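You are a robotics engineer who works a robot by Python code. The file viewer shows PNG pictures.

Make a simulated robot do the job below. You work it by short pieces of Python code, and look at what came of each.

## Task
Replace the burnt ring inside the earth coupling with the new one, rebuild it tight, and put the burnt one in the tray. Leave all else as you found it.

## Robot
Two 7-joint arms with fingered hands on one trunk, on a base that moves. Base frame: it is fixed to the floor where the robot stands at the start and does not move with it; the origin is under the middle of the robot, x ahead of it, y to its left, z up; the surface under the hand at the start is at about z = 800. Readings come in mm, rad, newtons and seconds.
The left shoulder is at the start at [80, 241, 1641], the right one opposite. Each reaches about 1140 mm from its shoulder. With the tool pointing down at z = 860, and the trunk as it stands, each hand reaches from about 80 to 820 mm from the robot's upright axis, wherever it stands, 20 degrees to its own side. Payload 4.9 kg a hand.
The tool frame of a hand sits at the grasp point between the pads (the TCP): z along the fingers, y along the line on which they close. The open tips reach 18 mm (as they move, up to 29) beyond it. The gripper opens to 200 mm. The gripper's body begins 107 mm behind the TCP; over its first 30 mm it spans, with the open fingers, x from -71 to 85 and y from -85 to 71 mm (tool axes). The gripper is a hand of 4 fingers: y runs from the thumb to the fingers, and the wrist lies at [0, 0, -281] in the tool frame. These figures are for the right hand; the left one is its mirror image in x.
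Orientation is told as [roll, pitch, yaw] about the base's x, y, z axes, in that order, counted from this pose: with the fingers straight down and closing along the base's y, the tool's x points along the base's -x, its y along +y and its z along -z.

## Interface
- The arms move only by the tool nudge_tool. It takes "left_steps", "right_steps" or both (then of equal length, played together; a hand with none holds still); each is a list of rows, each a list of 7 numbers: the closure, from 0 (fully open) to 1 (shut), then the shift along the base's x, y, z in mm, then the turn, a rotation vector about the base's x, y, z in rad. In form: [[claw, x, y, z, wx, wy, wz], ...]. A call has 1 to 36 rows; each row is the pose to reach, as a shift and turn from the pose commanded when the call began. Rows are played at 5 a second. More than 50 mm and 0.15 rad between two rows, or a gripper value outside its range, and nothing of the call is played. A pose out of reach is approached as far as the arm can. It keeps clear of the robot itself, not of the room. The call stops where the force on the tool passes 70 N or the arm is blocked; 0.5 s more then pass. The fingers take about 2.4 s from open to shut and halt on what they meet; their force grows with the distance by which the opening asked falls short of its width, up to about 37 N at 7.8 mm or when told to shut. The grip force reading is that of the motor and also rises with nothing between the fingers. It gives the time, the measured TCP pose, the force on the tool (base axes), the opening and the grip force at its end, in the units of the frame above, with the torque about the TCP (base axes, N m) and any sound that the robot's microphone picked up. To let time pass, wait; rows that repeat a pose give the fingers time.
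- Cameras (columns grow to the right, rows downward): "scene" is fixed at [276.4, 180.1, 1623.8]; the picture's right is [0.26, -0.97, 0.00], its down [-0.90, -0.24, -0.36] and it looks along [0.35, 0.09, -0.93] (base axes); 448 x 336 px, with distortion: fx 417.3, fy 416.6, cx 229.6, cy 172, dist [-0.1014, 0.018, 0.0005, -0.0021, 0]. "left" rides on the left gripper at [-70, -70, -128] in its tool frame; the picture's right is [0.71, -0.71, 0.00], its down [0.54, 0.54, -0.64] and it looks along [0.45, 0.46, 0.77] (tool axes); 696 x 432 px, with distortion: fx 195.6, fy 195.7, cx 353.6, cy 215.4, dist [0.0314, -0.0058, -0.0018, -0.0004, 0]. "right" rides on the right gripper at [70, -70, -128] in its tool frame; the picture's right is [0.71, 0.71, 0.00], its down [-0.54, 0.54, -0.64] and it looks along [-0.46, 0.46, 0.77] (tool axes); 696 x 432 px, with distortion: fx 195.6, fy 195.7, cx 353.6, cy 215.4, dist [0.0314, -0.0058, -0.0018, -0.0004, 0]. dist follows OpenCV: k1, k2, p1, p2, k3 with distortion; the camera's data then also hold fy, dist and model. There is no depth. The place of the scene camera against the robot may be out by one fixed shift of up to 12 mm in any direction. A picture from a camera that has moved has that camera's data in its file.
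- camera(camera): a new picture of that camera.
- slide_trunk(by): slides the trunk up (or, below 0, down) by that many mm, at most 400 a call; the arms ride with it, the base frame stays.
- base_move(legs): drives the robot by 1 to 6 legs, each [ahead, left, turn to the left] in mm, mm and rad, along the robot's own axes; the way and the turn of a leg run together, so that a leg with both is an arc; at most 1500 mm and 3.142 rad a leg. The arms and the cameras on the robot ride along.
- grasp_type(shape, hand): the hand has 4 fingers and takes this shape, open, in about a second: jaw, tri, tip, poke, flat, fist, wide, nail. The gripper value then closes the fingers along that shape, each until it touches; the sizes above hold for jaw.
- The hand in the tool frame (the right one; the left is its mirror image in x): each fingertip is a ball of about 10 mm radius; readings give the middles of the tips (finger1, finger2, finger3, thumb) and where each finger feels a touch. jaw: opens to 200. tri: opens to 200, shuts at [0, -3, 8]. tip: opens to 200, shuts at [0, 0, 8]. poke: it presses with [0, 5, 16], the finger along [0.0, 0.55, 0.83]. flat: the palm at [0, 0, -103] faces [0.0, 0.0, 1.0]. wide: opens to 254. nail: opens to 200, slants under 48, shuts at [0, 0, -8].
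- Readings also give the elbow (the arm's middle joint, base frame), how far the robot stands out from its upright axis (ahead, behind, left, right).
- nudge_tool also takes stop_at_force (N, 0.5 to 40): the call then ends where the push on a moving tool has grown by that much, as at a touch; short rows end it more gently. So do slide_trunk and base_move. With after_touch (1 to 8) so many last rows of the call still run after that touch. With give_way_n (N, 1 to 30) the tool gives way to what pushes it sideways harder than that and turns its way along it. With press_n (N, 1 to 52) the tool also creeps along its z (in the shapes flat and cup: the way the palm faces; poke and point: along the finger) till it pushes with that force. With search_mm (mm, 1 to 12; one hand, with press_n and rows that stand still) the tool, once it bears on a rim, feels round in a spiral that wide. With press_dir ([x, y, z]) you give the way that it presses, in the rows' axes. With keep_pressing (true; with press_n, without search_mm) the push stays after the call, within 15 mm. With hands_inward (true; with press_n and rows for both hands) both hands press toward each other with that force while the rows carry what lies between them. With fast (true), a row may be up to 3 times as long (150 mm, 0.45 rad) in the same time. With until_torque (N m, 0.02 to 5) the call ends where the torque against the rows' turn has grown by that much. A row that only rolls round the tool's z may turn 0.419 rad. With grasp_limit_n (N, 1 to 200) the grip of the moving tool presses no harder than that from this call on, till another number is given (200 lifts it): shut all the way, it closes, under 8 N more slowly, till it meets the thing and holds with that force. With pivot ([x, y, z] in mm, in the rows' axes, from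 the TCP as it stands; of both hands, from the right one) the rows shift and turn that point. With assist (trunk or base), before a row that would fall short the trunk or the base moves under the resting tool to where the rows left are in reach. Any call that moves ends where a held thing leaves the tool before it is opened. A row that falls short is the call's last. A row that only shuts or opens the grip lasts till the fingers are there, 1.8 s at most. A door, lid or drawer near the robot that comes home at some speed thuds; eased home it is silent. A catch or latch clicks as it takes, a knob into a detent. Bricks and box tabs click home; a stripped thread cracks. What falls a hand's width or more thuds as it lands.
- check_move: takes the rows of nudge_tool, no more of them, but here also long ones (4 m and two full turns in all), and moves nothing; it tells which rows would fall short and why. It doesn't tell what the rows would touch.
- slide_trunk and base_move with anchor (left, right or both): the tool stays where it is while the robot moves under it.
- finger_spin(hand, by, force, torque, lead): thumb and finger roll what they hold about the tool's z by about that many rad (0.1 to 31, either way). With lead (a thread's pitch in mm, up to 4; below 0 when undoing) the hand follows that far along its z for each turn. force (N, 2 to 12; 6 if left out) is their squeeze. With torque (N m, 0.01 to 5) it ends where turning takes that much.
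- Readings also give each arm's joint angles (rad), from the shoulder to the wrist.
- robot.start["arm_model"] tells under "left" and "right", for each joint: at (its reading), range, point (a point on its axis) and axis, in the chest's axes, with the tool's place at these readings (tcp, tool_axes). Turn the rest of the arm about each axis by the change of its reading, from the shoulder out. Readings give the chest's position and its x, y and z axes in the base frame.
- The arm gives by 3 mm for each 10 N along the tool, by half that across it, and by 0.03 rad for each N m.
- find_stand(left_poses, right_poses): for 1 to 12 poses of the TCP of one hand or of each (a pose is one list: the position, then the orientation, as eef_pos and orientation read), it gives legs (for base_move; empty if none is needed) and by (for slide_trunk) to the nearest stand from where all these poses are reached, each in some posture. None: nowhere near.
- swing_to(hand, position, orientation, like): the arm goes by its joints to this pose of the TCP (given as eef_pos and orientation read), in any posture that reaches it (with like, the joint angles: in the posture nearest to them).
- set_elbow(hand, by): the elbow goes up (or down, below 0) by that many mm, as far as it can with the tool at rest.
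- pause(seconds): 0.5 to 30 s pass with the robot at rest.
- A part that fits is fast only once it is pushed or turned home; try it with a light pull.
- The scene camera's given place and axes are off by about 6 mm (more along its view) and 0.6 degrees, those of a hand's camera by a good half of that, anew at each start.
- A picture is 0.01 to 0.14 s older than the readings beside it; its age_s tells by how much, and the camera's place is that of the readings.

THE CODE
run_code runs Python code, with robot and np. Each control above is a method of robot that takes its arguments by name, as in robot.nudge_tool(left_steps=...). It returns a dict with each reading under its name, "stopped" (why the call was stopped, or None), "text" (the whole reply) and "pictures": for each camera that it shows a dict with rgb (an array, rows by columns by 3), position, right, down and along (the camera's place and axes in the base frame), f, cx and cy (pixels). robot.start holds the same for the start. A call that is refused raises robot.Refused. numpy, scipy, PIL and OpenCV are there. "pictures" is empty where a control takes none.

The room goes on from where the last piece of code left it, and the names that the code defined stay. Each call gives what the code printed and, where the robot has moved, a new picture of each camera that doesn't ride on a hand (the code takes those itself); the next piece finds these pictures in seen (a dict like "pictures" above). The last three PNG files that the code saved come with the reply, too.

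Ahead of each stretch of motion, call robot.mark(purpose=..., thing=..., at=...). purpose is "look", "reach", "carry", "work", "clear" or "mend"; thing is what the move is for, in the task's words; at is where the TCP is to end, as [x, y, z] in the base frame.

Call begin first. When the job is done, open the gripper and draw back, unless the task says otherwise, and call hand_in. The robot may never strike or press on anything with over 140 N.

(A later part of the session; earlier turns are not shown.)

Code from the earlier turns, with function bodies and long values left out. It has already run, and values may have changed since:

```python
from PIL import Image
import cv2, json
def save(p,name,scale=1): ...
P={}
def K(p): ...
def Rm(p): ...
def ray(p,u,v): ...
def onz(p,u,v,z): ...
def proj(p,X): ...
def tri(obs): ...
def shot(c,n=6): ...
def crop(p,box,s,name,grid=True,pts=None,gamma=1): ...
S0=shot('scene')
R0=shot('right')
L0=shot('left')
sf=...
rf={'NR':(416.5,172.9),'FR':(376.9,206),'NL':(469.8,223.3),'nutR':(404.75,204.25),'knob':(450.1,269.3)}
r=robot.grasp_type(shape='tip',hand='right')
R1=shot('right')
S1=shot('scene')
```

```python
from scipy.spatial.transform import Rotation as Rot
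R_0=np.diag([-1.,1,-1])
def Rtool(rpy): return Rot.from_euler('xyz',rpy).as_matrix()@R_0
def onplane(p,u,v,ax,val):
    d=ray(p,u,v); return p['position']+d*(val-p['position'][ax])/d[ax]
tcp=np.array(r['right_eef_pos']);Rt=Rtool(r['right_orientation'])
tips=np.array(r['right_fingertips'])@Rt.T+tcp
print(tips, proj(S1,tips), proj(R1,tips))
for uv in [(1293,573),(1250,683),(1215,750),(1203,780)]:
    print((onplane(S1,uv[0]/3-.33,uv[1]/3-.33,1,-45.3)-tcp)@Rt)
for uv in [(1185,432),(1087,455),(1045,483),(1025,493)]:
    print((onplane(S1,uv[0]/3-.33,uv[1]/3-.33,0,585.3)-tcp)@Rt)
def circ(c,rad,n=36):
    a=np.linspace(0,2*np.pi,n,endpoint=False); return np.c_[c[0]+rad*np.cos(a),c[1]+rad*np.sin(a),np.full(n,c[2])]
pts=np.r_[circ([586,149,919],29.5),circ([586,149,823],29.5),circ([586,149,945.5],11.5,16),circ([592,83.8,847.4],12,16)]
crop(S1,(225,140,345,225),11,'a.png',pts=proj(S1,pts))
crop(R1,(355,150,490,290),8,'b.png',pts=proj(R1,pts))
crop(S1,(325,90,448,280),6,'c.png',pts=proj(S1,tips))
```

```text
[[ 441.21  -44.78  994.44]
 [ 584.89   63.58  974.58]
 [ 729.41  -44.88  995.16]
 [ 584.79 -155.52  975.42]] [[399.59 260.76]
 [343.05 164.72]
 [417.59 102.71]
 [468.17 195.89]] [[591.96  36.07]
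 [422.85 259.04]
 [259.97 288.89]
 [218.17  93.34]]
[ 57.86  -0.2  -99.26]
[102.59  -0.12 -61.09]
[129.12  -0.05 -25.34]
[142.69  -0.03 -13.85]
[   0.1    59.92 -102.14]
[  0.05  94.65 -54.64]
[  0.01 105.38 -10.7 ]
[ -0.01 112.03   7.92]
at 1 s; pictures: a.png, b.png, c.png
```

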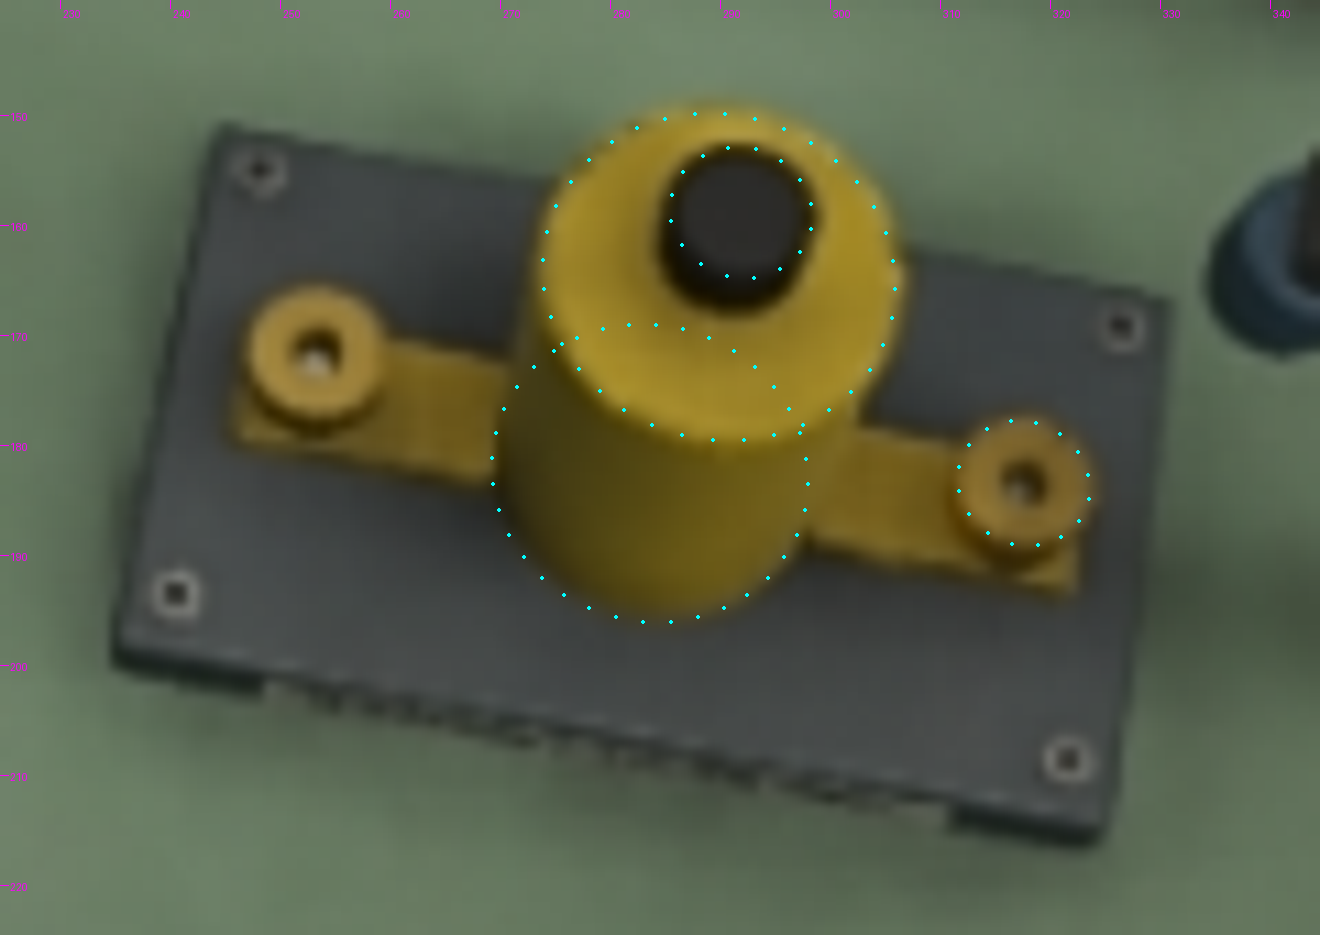

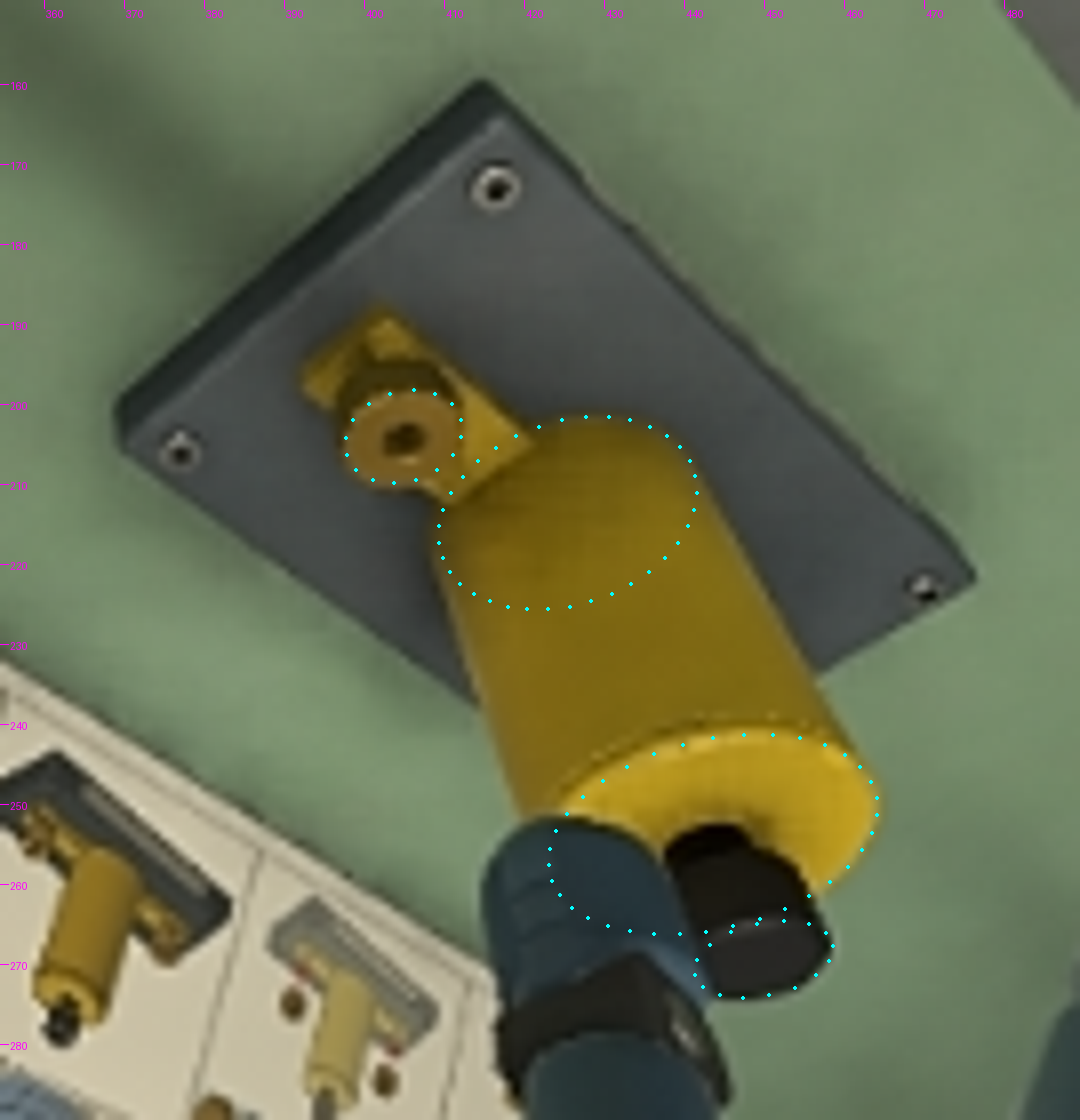

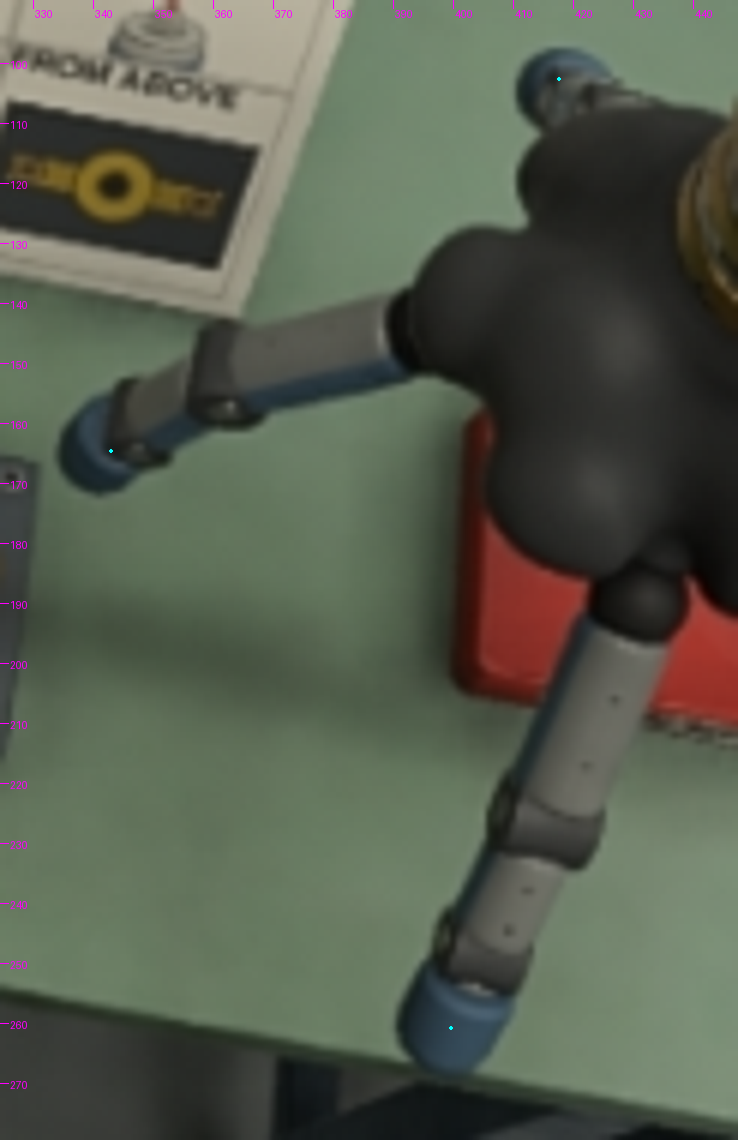

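```python
ST={'r':r}
def upd(r): ST['r']=r; return r
def pose(h='right'):
    r=ST['r']; return np.array(r[h+'_eef_pos'],float),np.array(r[h+'_orientation'],float)
CL={'right':0.,'left':0.}
def op2c(o): return float(np.clip(1-o/200.,0,1))
def rows_for(h,wps,yaw=None,claw=None,step=35,rad=20,minrows=1,tail=0,tilt=(0,0),yawspan=(0,1),clawspan=(0,1)):
    p0,o0=pose(h)
    W=[p0]+[np.array(w,float) for w in wps]
    D=[W[0]]
    for i in range(1,len(W)-1):
        a,b,c=W[i-1],W[i],W[i+1]
        la,lc=np.linalg.norm(b-a),np.linalg.norm(c-b)
        rr=min(rad,la/2,lc/2)
        A=b+(a-b)/max(la,1e-9)*rr;C=b+(c-b)/max(lc,1e-9)*rr
        for t in np.linspace(0,1,12): D.append((1-t)**2*A+2*t*(1-t)*b+t*t*C)
    D.append(W[-1]);D=np.array(D)
    s=np.r_[0,np.cumsum(np.linalg.norm(np.diff(D,axis=0),axis=1)+1e-9)]
    Rc=Rot.from_euler('xyz',o0)
    rv=np.zeros(3) if yaw is None else (Rot.from_euler('xyz',[tilt[0],tilt[1],yaw])*Rc.inv()).as_rotvec()
    c0=CL[h];c1=c0 if claw is None else claw
    n=max(minrows,1)
    while True:
        t=np.arange(1,n+1)/n
        f=0.5*t+0.5*(3*t*t-2*t**3)
        fy=np.clip((f-yawspan[0])/(yawspan[1]-yawspan[0]),0,1)
        fc=np.clip((t-clawspan[0])/(clawspan[1]-clawspan[0]),0,1)
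        if (np.diff(np.r_[0,f]).max()*s[-1]<=step and np.diff(np.r_[0,fy]).max()*np.linalg.norm(rv)<=0.14 and np.diff(np.r_[0,fc]).max()*abs(c1-c0)<=0.11) or n>=36-tail: break
        n+=1
    X=np.stack([np.interp(f*s[-1],s,D[:,k]) for k in range(3)],1)-p0
    rows=[[float(c0+(c1-c0)*fc[i]),*map(float,X[i]),*map(float,rv*fy[i])] for i in range(n)]
    return rows+[rows[-1]]*tail
def show(r,h='right'):
    print('t',r['t'],'stop:',r['stopped'],'pos',r[h+'_eef_pos'],'ori',r[h+'_orientation'],'F',r[h+'_contact_force'],'M',r[h+'_moment'],'open',r[h+'_opening'],'ff',r[h+'_finger_force'])
    print('   tips',r[h+'_fingertips'])
    base=set(robot.start.keys())
    ex={k:v for k,v in r.items() if k not in base}
    if ex: print('   extra',ex)
    for l in r['text'].split('\n'):
        if l.split(':')[0] not in r: print('   |',l)
def nud(h,rows,**kw):
    r=upd(robot.nudge_tool(**{h+'_steps':rows},**kw)); CL[h]=rows[-1][0]; show(r,h); return r
def go(h,wps,kw={},**k): return nud(h,rows_for(h,wps,**k),**kw)
YN=np.radians(-49)
def chk(h,wps,**k):
    print(robot.check_move(**{h+'_steps':rows_for(h,wps,**k)})['text'])
chk('right',[[592,84,975],[592,84,846]],yaw=YN)
chk('right',[[581,214,990],[581,214,846]],yaw=YN)
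chk('right',[[823,-175,900],[823,-175,820]],yaw=0)
chk('right',[[823,-175,900],[823,-175,820]],yaw=YN)
chk('left',[[586,149,1055],[586,149,940]],yaw=0)
print(robot.find_stand(right_poses=[[823,-175,820,0,0,0],[581,214,846,0,0,YN],[581,214,980,0,0,YN],[530,0,820,0,0,0]])['text'])
```

```text
every row is in reach
right fingertips at the last pose, as now bent (base frame): [[496.0, 192.0, 858.0], [673.0, 155.0, 838.0], [685.0, -25.0, 858.0], [508.0, 11.0, 838.0]]
every row is in reach
right fingertips at the last pose, as now bent (base frame): [[485.0, 322.0, 858.0], [662.0, 285.0, 838.0], [674.0, 105.0, 858.0], [497.0, 141.0, 838.0]]
right hand would fall short: row 10, 11, 12, 13 (row 10: the arm is stretched; short by 22.0 mm and 0.0 rad; the last pose is in reach with the trunk moved by -100.0 mm; with assist the robot looks for a place from which the rows are in reach)
right fingertips at the last pose, as now bent (base frame): [[678.0, -176.0, 832.0], [822.0, -67.0, 812.0], [966.0, -176.0, 832.0], [822.0, -286.0, 812.0]]
right hand would fall short: row 10, 11, 12, 13 (row 10: the arm is stretched; short by 22.0 mm and 0.052 rad; the last pose is in reach with the trunk moved by -100.0 mm; with assist the robot looks for a place from which the rows are in reach)
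right fingertips at the last pose, as now bent (base frame): [[727.0, -67.0, 832.0], [904.0, -104.0, 812.0], [916.0, -284.0, 832.0], [739.0, -248.0, 812.0]]
every row is in reach
left fingertips at the last pose, as now bent (base frame): [[695.0, 148.0, 933.0], [585.0, 258.0, 933.0], [475.0, 148.0, 933.0], [584.0, 38.0, 933.0]]
legs: [[150.0, 75.0, 0.0]]
by: -200.0
at 1 s; pictures: scene
```

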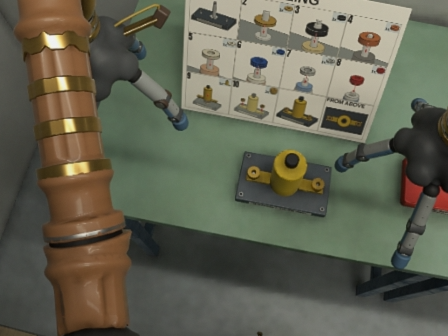

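```python
robot.mark(purpose="reach",thing="right knurled nut of the coupling",at=[592,84,846])
r=go('right',[[592,80,975],[592,84,895]],yaw=YN,claw=op2c(44),rad=40,yawspan=(0,.65),clawspan=(0,.75))
LOG=[]
def look(h='right',n=4):
    p=shot(h,n); p['tcp'],p['ori']=pose(h); p['tips']=np.array(ST['r'][h+'_fingertips']); LOG.append(p); return p
R2=look(); save(R2,'a.png',2)
S2=shot('scene'); save(S2,'b.png',3)
print(R2['position'])
```

```text
t 4.5 stop: None pos [590.3, 82.9, 894.4] ori [0.0, 0.001, -0.859] F [0.2, 0.3, 0.2] M [-0.01, 0.03, 0.0] open 43.4 ff 0.1
   tips [[145.9, 0.0, -12.6], [-0.7, 31.1, 8.3], [-146.1, -0.3, -12.6], [-0.5, -31.9, 8.2]]
   extra {"right joints allow a turn about the tool's z of": [3.316, -3.491]}
[ 492.1   91.  1021.8]
at 4 s; pictures: scene, a.png, b.png
```

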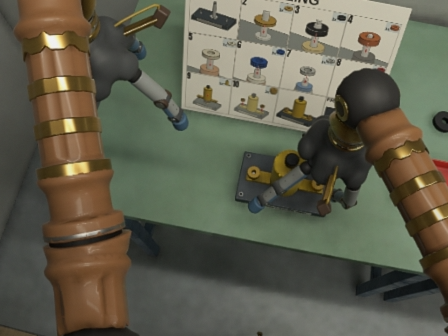

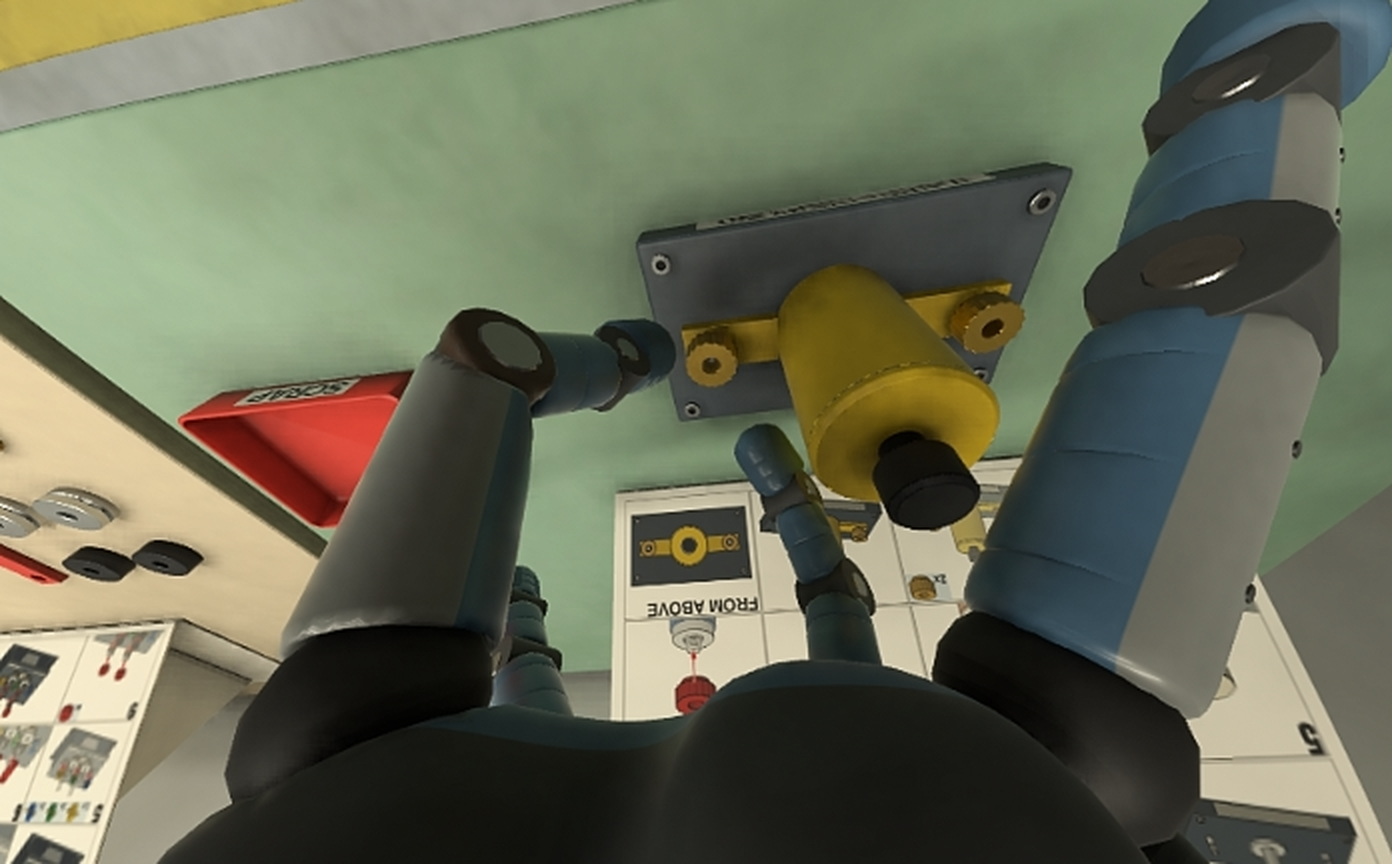

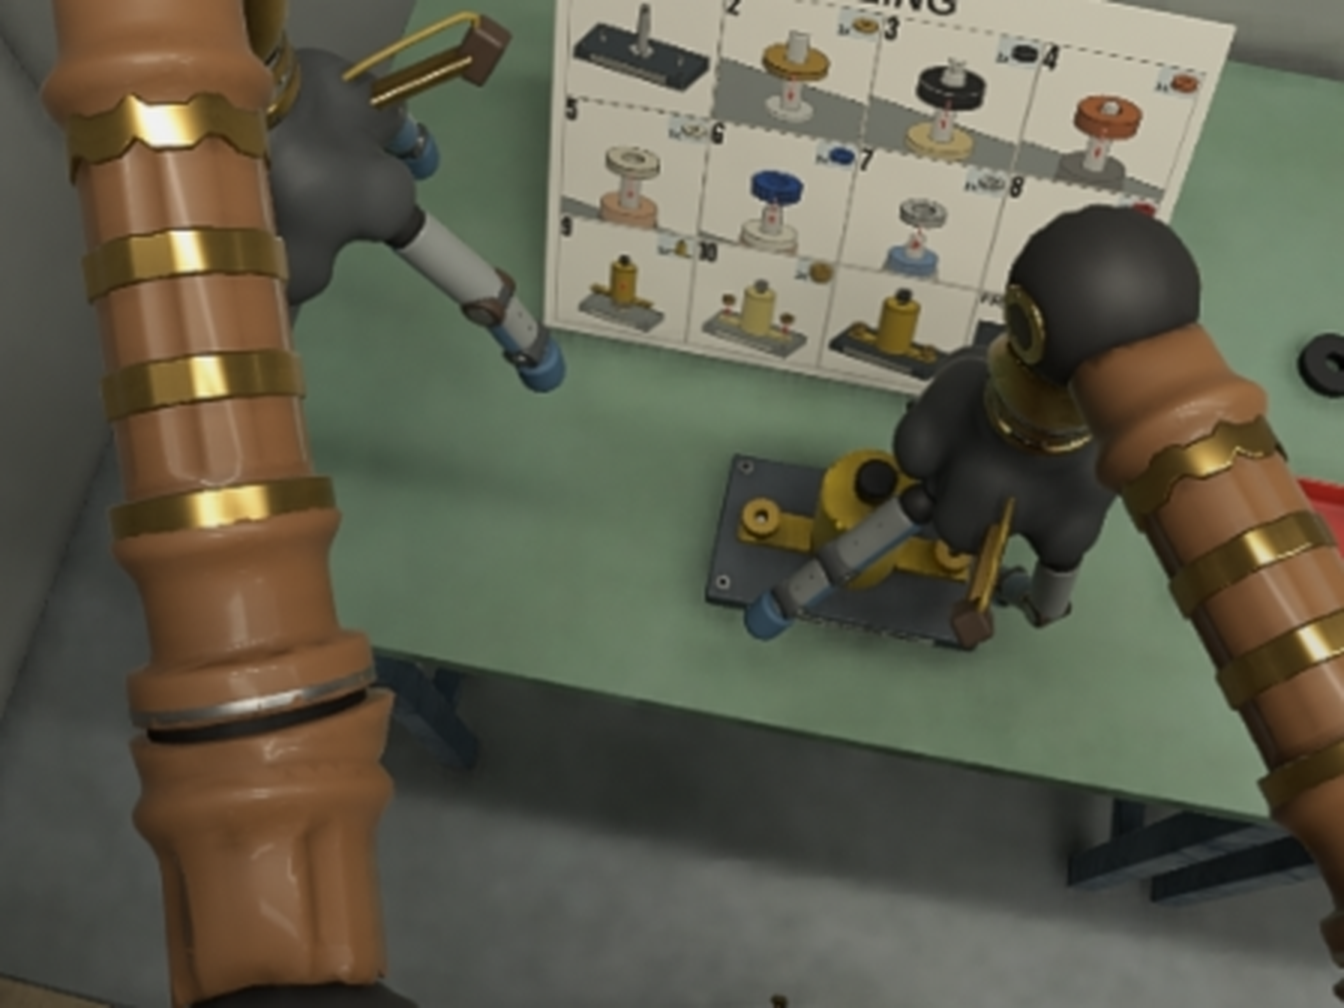

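```python
crop(R2,(305,70,545,280),6,'a.png',pts=proj(R2,pts))
crop(R2,(290,115,410,260),9,'b.png',pts=proj(R2,(R2['tips']@Rtool(R2['ori']).T+R2['tcp'])))
im=Image.fromarray(R2['rgb'][75:125,335:510]).rotate(180).resize((1400,400),Image.BICUBIC); im.save('c.png')
print(onz(S2,445.3,121,820))
```

```text
[ 825.7 -174.6  820. ]
at 4 s; pictures: a.png, b.png, c.png
```

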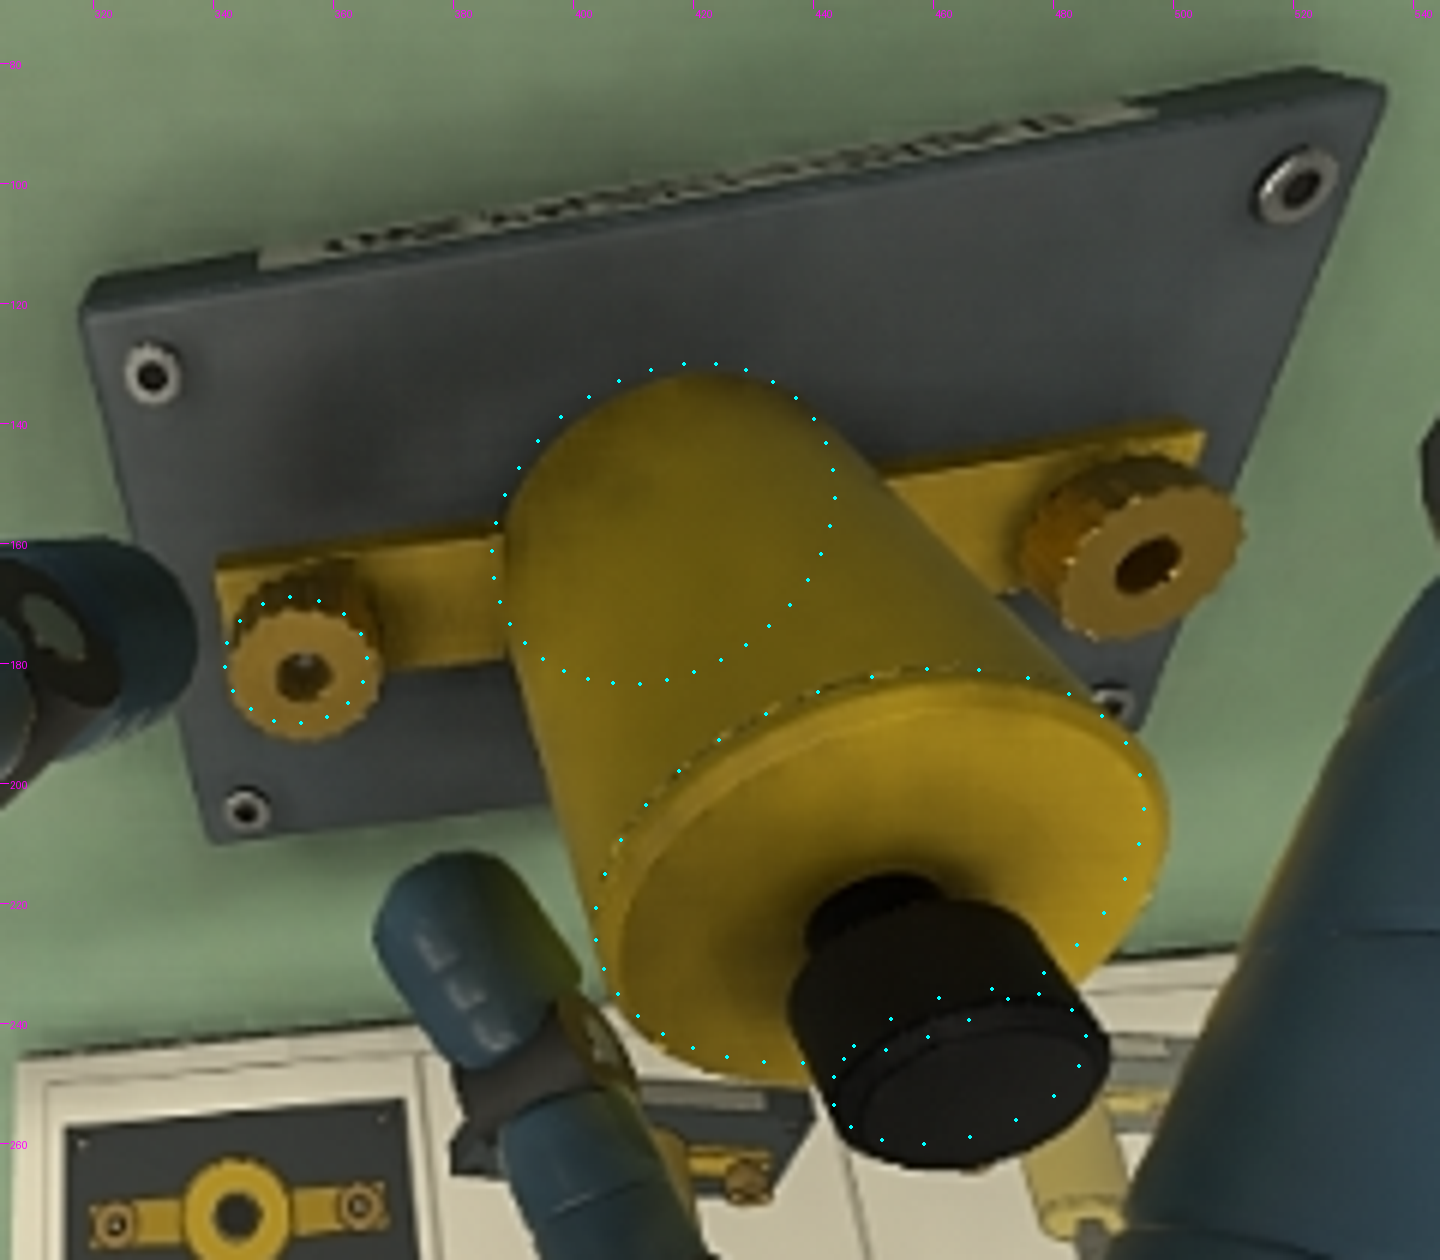

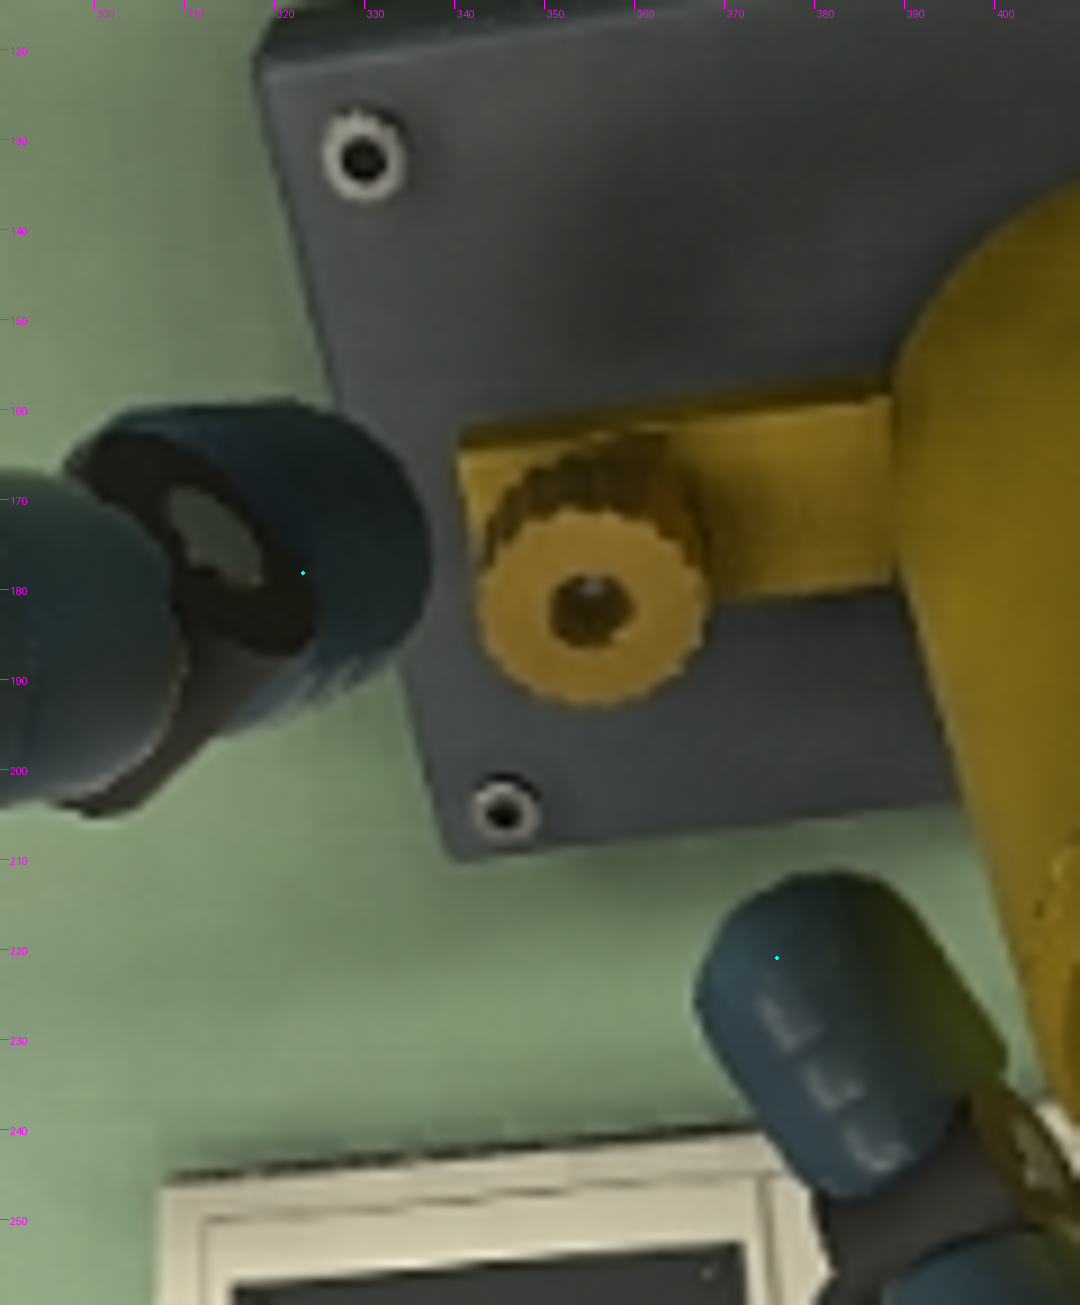

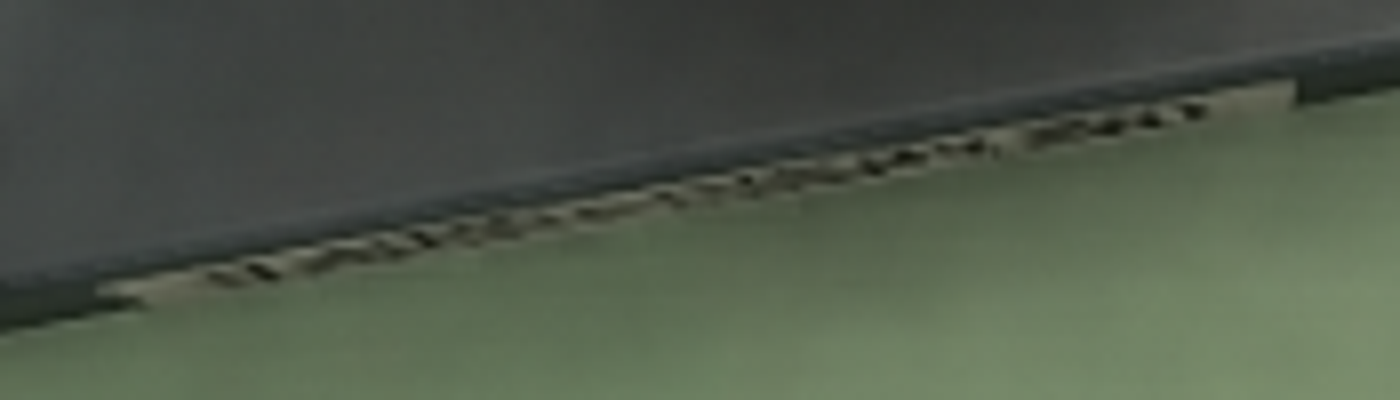

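```python
from scipy.optimize import least_squares
R0['tcp']=np.array([585.2,-45.2,982.7]);R0['ori']=np.array([-0.002,0.001,0.]);R0['cam']='right';R2['cam']='right';S0['cam']='scene'
CAL={'right':np.zeros(6),'left':np.zeros(6),'scene':np.zeros(6)}
def cor(p,c=None,cam=None):
    cam=cam or p.get('cam') or ('scene' if p['f']>300 else 'right')
    c=CAL[cam] if c is None else c
    q=dict(p); M=Rm(p); U,_,Vt=np.linalg.svd(M); M=U@Vt
    q['position']=p['position']+M.T@c[:3]
    M2=Rot.from_rotvec(c[3:]).as_matrix()@M
    q['right'],q['down'],q['along']=M2; return q
OBS=[(S0,k,v) for k,v in sf.items()]+[(R0,k,v) for k,v in rf.items()]
OBS+=[(R2,k,v) for k,v in {'NR':(329.94,132.28),'FR':(345.6,204.7),'NL':(520.8,100.7),'FL':(489.7,187.2),'nutR':(355.2,182.3),'nutL':(495.8,163.5),'knob':(467,251.2)}.items()]
PT={'NR':[550,63,824],'FR':[637,69,824],'NL':[538,228,824],'FL':[626,234,824],'nutR':[592,84,847],'nutL':[582,214,847],'knob':[586,149,945]}
FIX=[(S0,np.array([441.21,-44.78,994.44]),(400,261.2),1.0),(S0,np.array([584.89,63.58,974.58]),(341.2,164.7),1.0),(S0,np.array([729.41,-44.88,995.16]),(418,104),1.0)]
def BA(verbose=True):
    names=list(PT); 
    def res(x,det=False):
        cal={'right':x[:6],'scene':x[6:12],'left':x[12:18]}; X=dict(zip(names,x[18:].reshape(-1,3)))
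        e=[];d=[]
        cache={}
        for p,k,uv in OBS:
            if id(p) not in cache: cache[id(p)]=cor(p,cal[p['cam']])
            er=proj(cache[id(p)],X[k])[0]-uv; e+=list(er/(1.0 if k=='knob' else 0.4)); d.append((p['cam'],k,er.round(1)))
        for p,Xw,uv,sg in FIX:
            er=proj(cor(p,cal[p['cam']]),Xw)[0]-uv; e+=list(er/sg); d.append((p['cam'],'fix',er.round(1)))
        e+=list(x[:3]/2)+list(x[3:6]/.004)+list(x[6:9]/8)+list(x[9:12]/.008)+list(x[12:15]/2)+list(x[15:18]/.004)
        z=np.array([X[k][2] for k in ['NR','FR','NL','FL']]); e+=list((z-z.mean())/.2)
        c=np.mean([X[k] for k in ['NR','FR','NL','FL']],0)
        e+=list(((X['nutR']+X['nutL'])/2-c)[:2]/.4)+[(X['nutR'][2]-X['nutL'][2])/.3]+list((X['knob']-c)[:2]/.7)
        e+=list((X['NR']+X['FL']-X['NL']-X['FR'])[:2]/.2)
        return d if det else np.array(e)
    x0=np.r_[CAL['right'],CAL['scene'],CAL['left'],np.array([PT[k] for k in names],float).ravel()]
    s=least_squares(res,x0,x_scale=np.r_[[1,1,1,.003,.003,.003]*3,np.ones(len(x0)-18)])
    CAL['right'],CAL['scene'],CAL['left']=s.x[:6],s.x[6:12],s.x[12:18]
    sd=np.sqrt(np.diag(np.linalg.inv(s.jac.T@s.jac)))
    for i,k in enumerate(names): PT[k]=s.x[18+3*i:21+3*i]; print(k,PT[k],sd[18+3*i:21+3*i])
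    for k in CAL: print(k,CAL[k][:3],np.degrees(CAL[k][3:]))
    print('cost',s.cost)
    if verbose: print(res(s.x,True))
BA()
crop(R2,(290,115,410,260),9,'b.png',pts=proj(cor(R2),(R2['tips']@Rtool(R2['ori']).T+R2['tcp'])))
```

```text
NR [552.91  62.15 825.41] [0.81 0.77 2.18]
FR [639.63  68.37 825.41] [0.72 0.7  2.18]
NL [541.16 228.65 825.38] [1.02 1.24 2.19]
FL [627.86 234.93 825.46] [0.96 1.19 2.19]
nutR [595.03  83.08 848.21] [0.76 0.72 2.1 ]
nutL [585.9  213.9  848.23] [0.95 1.16 2.11]
knob [589.97 148.73 944.09] [0.94 0.97 1.91]
right [-1.97 -0.67  3.26] [ 0.31  0.01 -0.19]
left [ 0. -0.  0.] [-0. -0.  0.]
scene [-0.59  0.86 -2.52] [-0.2  -0.06  0.06]
cost 10.691541194000166
[('scene', 'FL', array([-0.3,  0.2])), ('scene', 'FR', array([0.1, 0. ])), ('scene', 'NL', array([-0.3,  0.1])), ('scene', 'NR', array([0.3, 0.1])), ('scene', 'nutL', array([ 0.1, -0.2])), ('scene', 'nutR', array([ 0.3, -0.4])), ('scene', 'knob', array([ 0.2, -0.3])), ('right', 'NR', array([-0.2,  0.1])), ('right', 'FR', array([0.3, 0.1])), ('right', 'NL', array([0.2, 0.3])), ('right', 'nutR', array([0.2, 0. ])), ('right', 'knob', array([-0.8,  0.2])), ('right', 'NR', array([-0. , -0.1])), ('right', 'FR', array([ 0.2, -0.1])), ('right', 'NL', array([-0.,  0.])), ('right', 'FL', array([-0.4,  0.1])), ('right', 'nutR', array([ 0. , -0.2])), ('right', 'nutL', array([ 0. , -0.1])), ('right', 'knob', array([-0.1,  0.1])), ('scene', 'fix', array([-1.2,  0.3])), ('scene', 'fix', array([1.3, 1.1])), ('scene', 'fix', array([-1.2,  0.2]))]
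at 4 s; pictures: b.png
```

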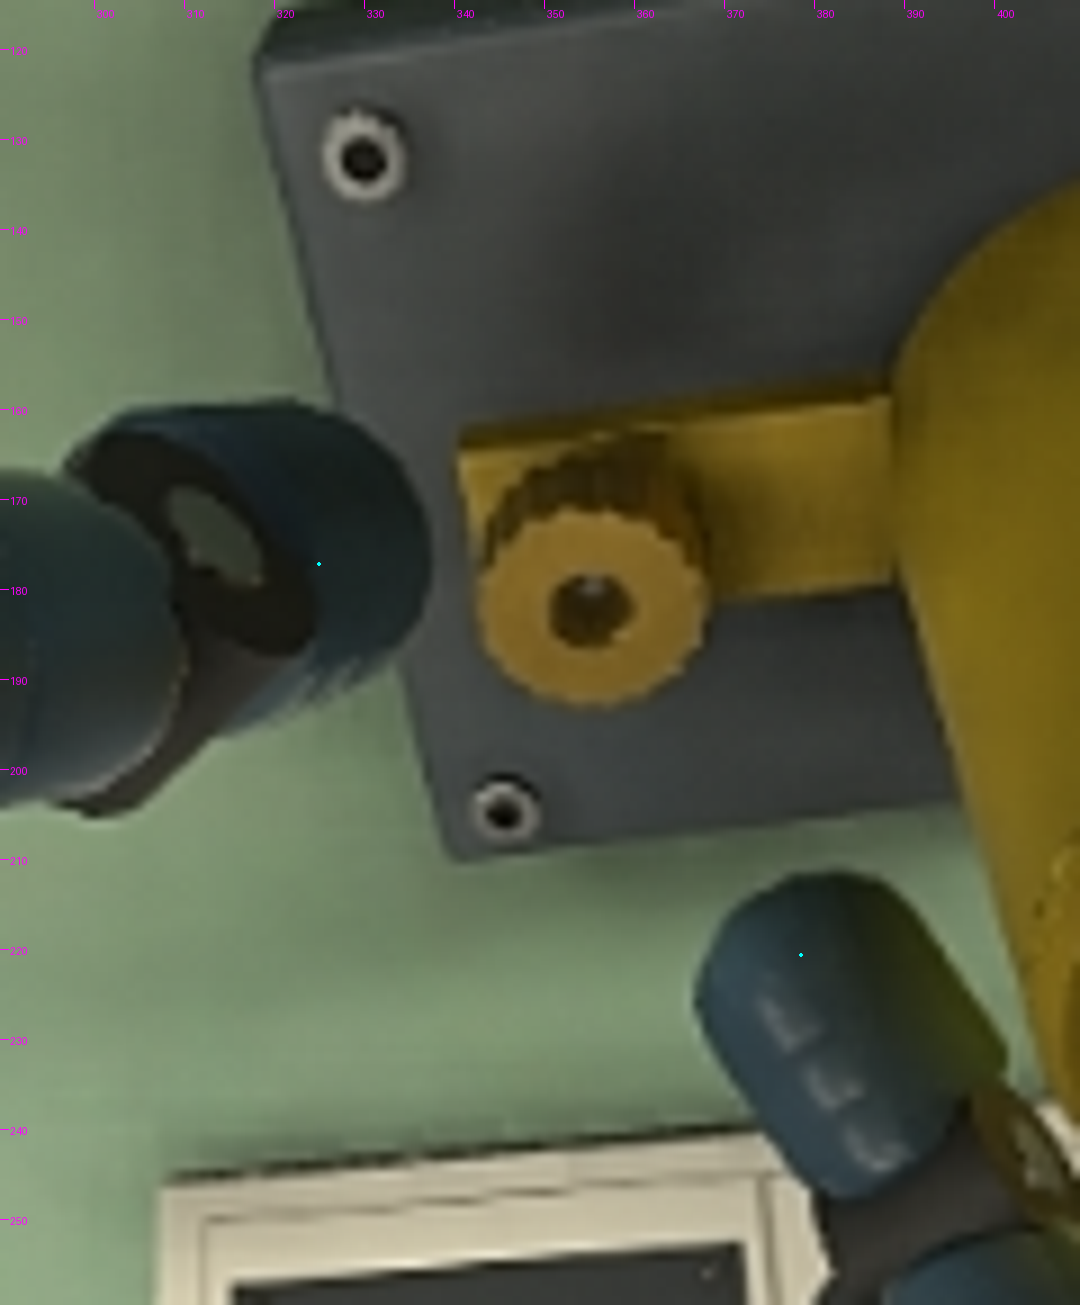

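```python
robot.mark(purpose="reach",thing="right knurled nut of the coupling",at=[595,83,850])
r=go('right',[[595,83.1,880],[595,83.1,850]],yaw=YN,claw=op2c(38),step=8,kw=dict(stop_at_force=6))
R3=look(); R3['cam']='right'
crop(R3,(280,110,520,300),6,'a.png',pts=proj(cor(R3),np.r_[R3['tips']@Rtool(R3['ori']).T+R3['tcp'],circ(PT['nutR'],12.5,16),[PT[k] for k in PT]]))
```

```text
t 6.7 stop: None pos [595.9, 84.6, 850.4] ori [-0.003, 0.002, -0.85] F [0.0, -0.7, 0.0] M [0.02, -0.01, 0.02] open 37.5 ff 0.1
   tips [[146.1, 0.0, -14.5], [-0.2, 28.9, 8.6], [-145.8, -1.2, -14.1], [0.4, -28.4, 7.7]]
   extra {"right joints allow a turn about the tool's z of": [3.316, -3.142]}
at 7 s; pictures: scene, a.png
```

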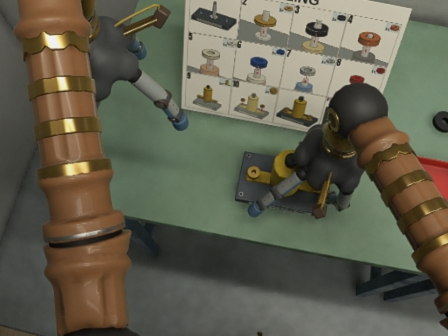

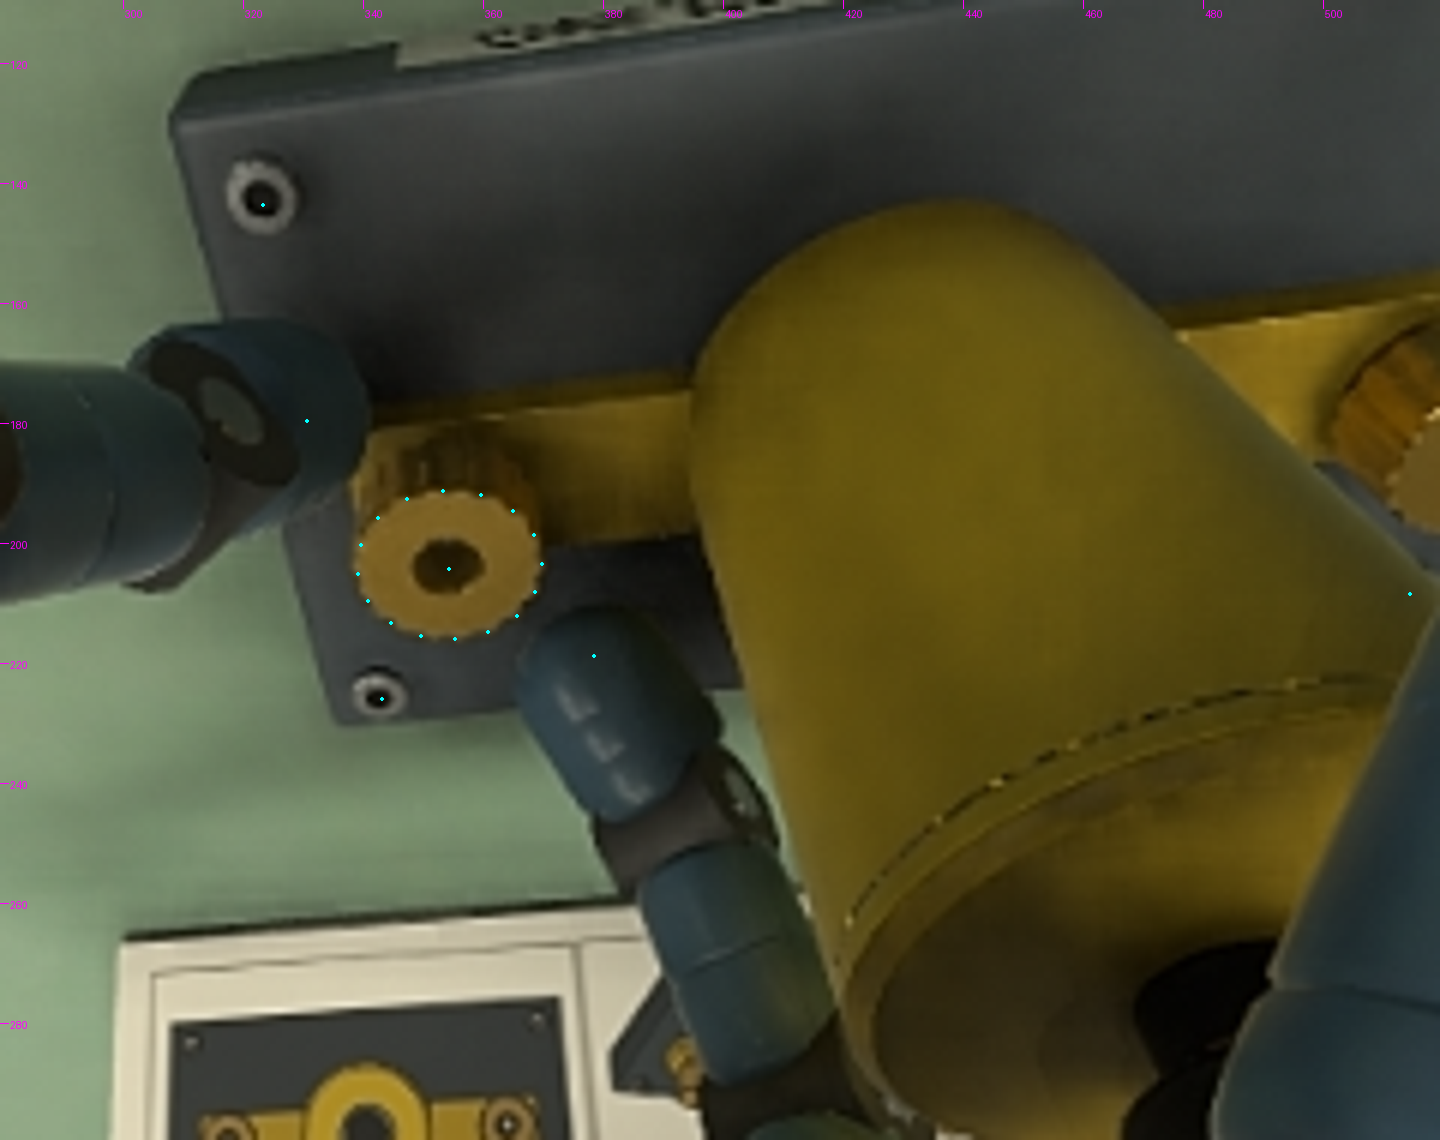

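```python
import re
def cmdpose(h='right'):
    t=robot.check_move(**{h+'_steps':[[CL[h],0,0,0,0,0,0]]})['text']
    T=np.array(json.loads(re.search(r'\(base frame\): (\[\[.*\]\])',t).group(1)))
    tp=np.array(ST['r'][h+'_fingertips']); p,o=pose(h)
    return (T-tp@Rtool(o).T).mean(0)
print(cmdpose(),pose())
def addobs(p,d): 
    for k,v in d.items(): OBS.append((p,k,v))
def c2p(box,s,X,Y): return (box[0]+X/s-.5,box[1]+Y/s-.5)
b=(280,110)
addobs(R3,{'NR':c2p(b,6,262,198),'FR':c2p(b,6,379,696),'nutR':c2p(b,6,448.5,566)})
BA(False)
robot.mark(purpose="work",thing="right knurled nut of the coupling",at=[595,83,852])
n=PT['nutR']
r=go('right',[[n[0],n[1],849.5]],claw=op2c(29),minrows=2)
r=upd(robot.finger_spin(hand='right',by=-6.3,force=8,lead=-2)); show(r)
R4=look(); R4['cam']='right'
crop(R4,(280,110,520,300),6,'a.png',pts=proj(cor(R4),np.r_[R4['tips']@Rtool(R4['ori']).T+R4['tcp'],circ(PT['nutR'],12.5,16),[PT[k] for k in PT]]))
```

```text
[596.2   83.77 850.67] (array([595.9,  84.6, 850.4]), array([-0.  ,  0.  , -0.85]))
NR [552.73  62.   824.67] [0.8  0.76 2.07]
FR [639.68  68.13 824.69] [0.71 0.67 2.07]
NL [541.18 228.96 824.64] [1.01 1.17 2.08]
FL [628.09 235.16 824.72] [0.95 1.11 2.08]
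nutR [595.05  83.01 847.7 ] [0.75 0.7  2.  ]
nutL [586.   214.06 847.72] [0.94 1.09 2.01]
knob [590.03 148.74 943.91] [0.93 0.95 1.9 ]
right [-1.83 -0.35  3.46] [ 0.19  0.05 -0.14]
left [-0. -0.  0.] [ 0.  0. -0.]
scene [-0.94  0.11 -3.35] [-0.15 -0.07  0.02]
cost 12.997052455689825
t 7.8 stop: None pos [595.8, 80.8, 849.1] ori [-0.003, 0.002, -0.85] F [0.6, 1.4, 0.0] M [-0.01, 0.01, -0.01] open 32.2 ff 22.0
   tips [[139.4, -0.3, -6.6], [0.7, 19.3, 5.1], [-138.7, -0.2, -6.5], [-0.2, -17.7, 4.5]]
   extra {'right_touch': [None, [-0.3, 13.4, 5.3], None, [-0.1, -12.1, 4.3]], "right joints allow a turn about the tool's z of": [3.316, -3.142]}
t 27.8 stop: the grip shut on nothing pos [629.3, 74.2, 853.0] ori [0.011, 0.117, 0.115] F [-0.2, -0.1, 0.5] M [-0.01, -0.03, -0.02] open 0.2 ff 36.8
   tips [[116.2, 0.4, 6.2], [0.1, 4.7, 7.7], [-115.8, -0.4, 6.1], [0.5, -7.7, 6.8]]
   extra {'left_mean force': [-0.11, -0.09, -0.06], 'right_mean force': [-0.11, 0.21, -0.04], 'fingers rolled': -0.593, 'strokes': 2}
at 28 s; pictures: scene, a.png
```

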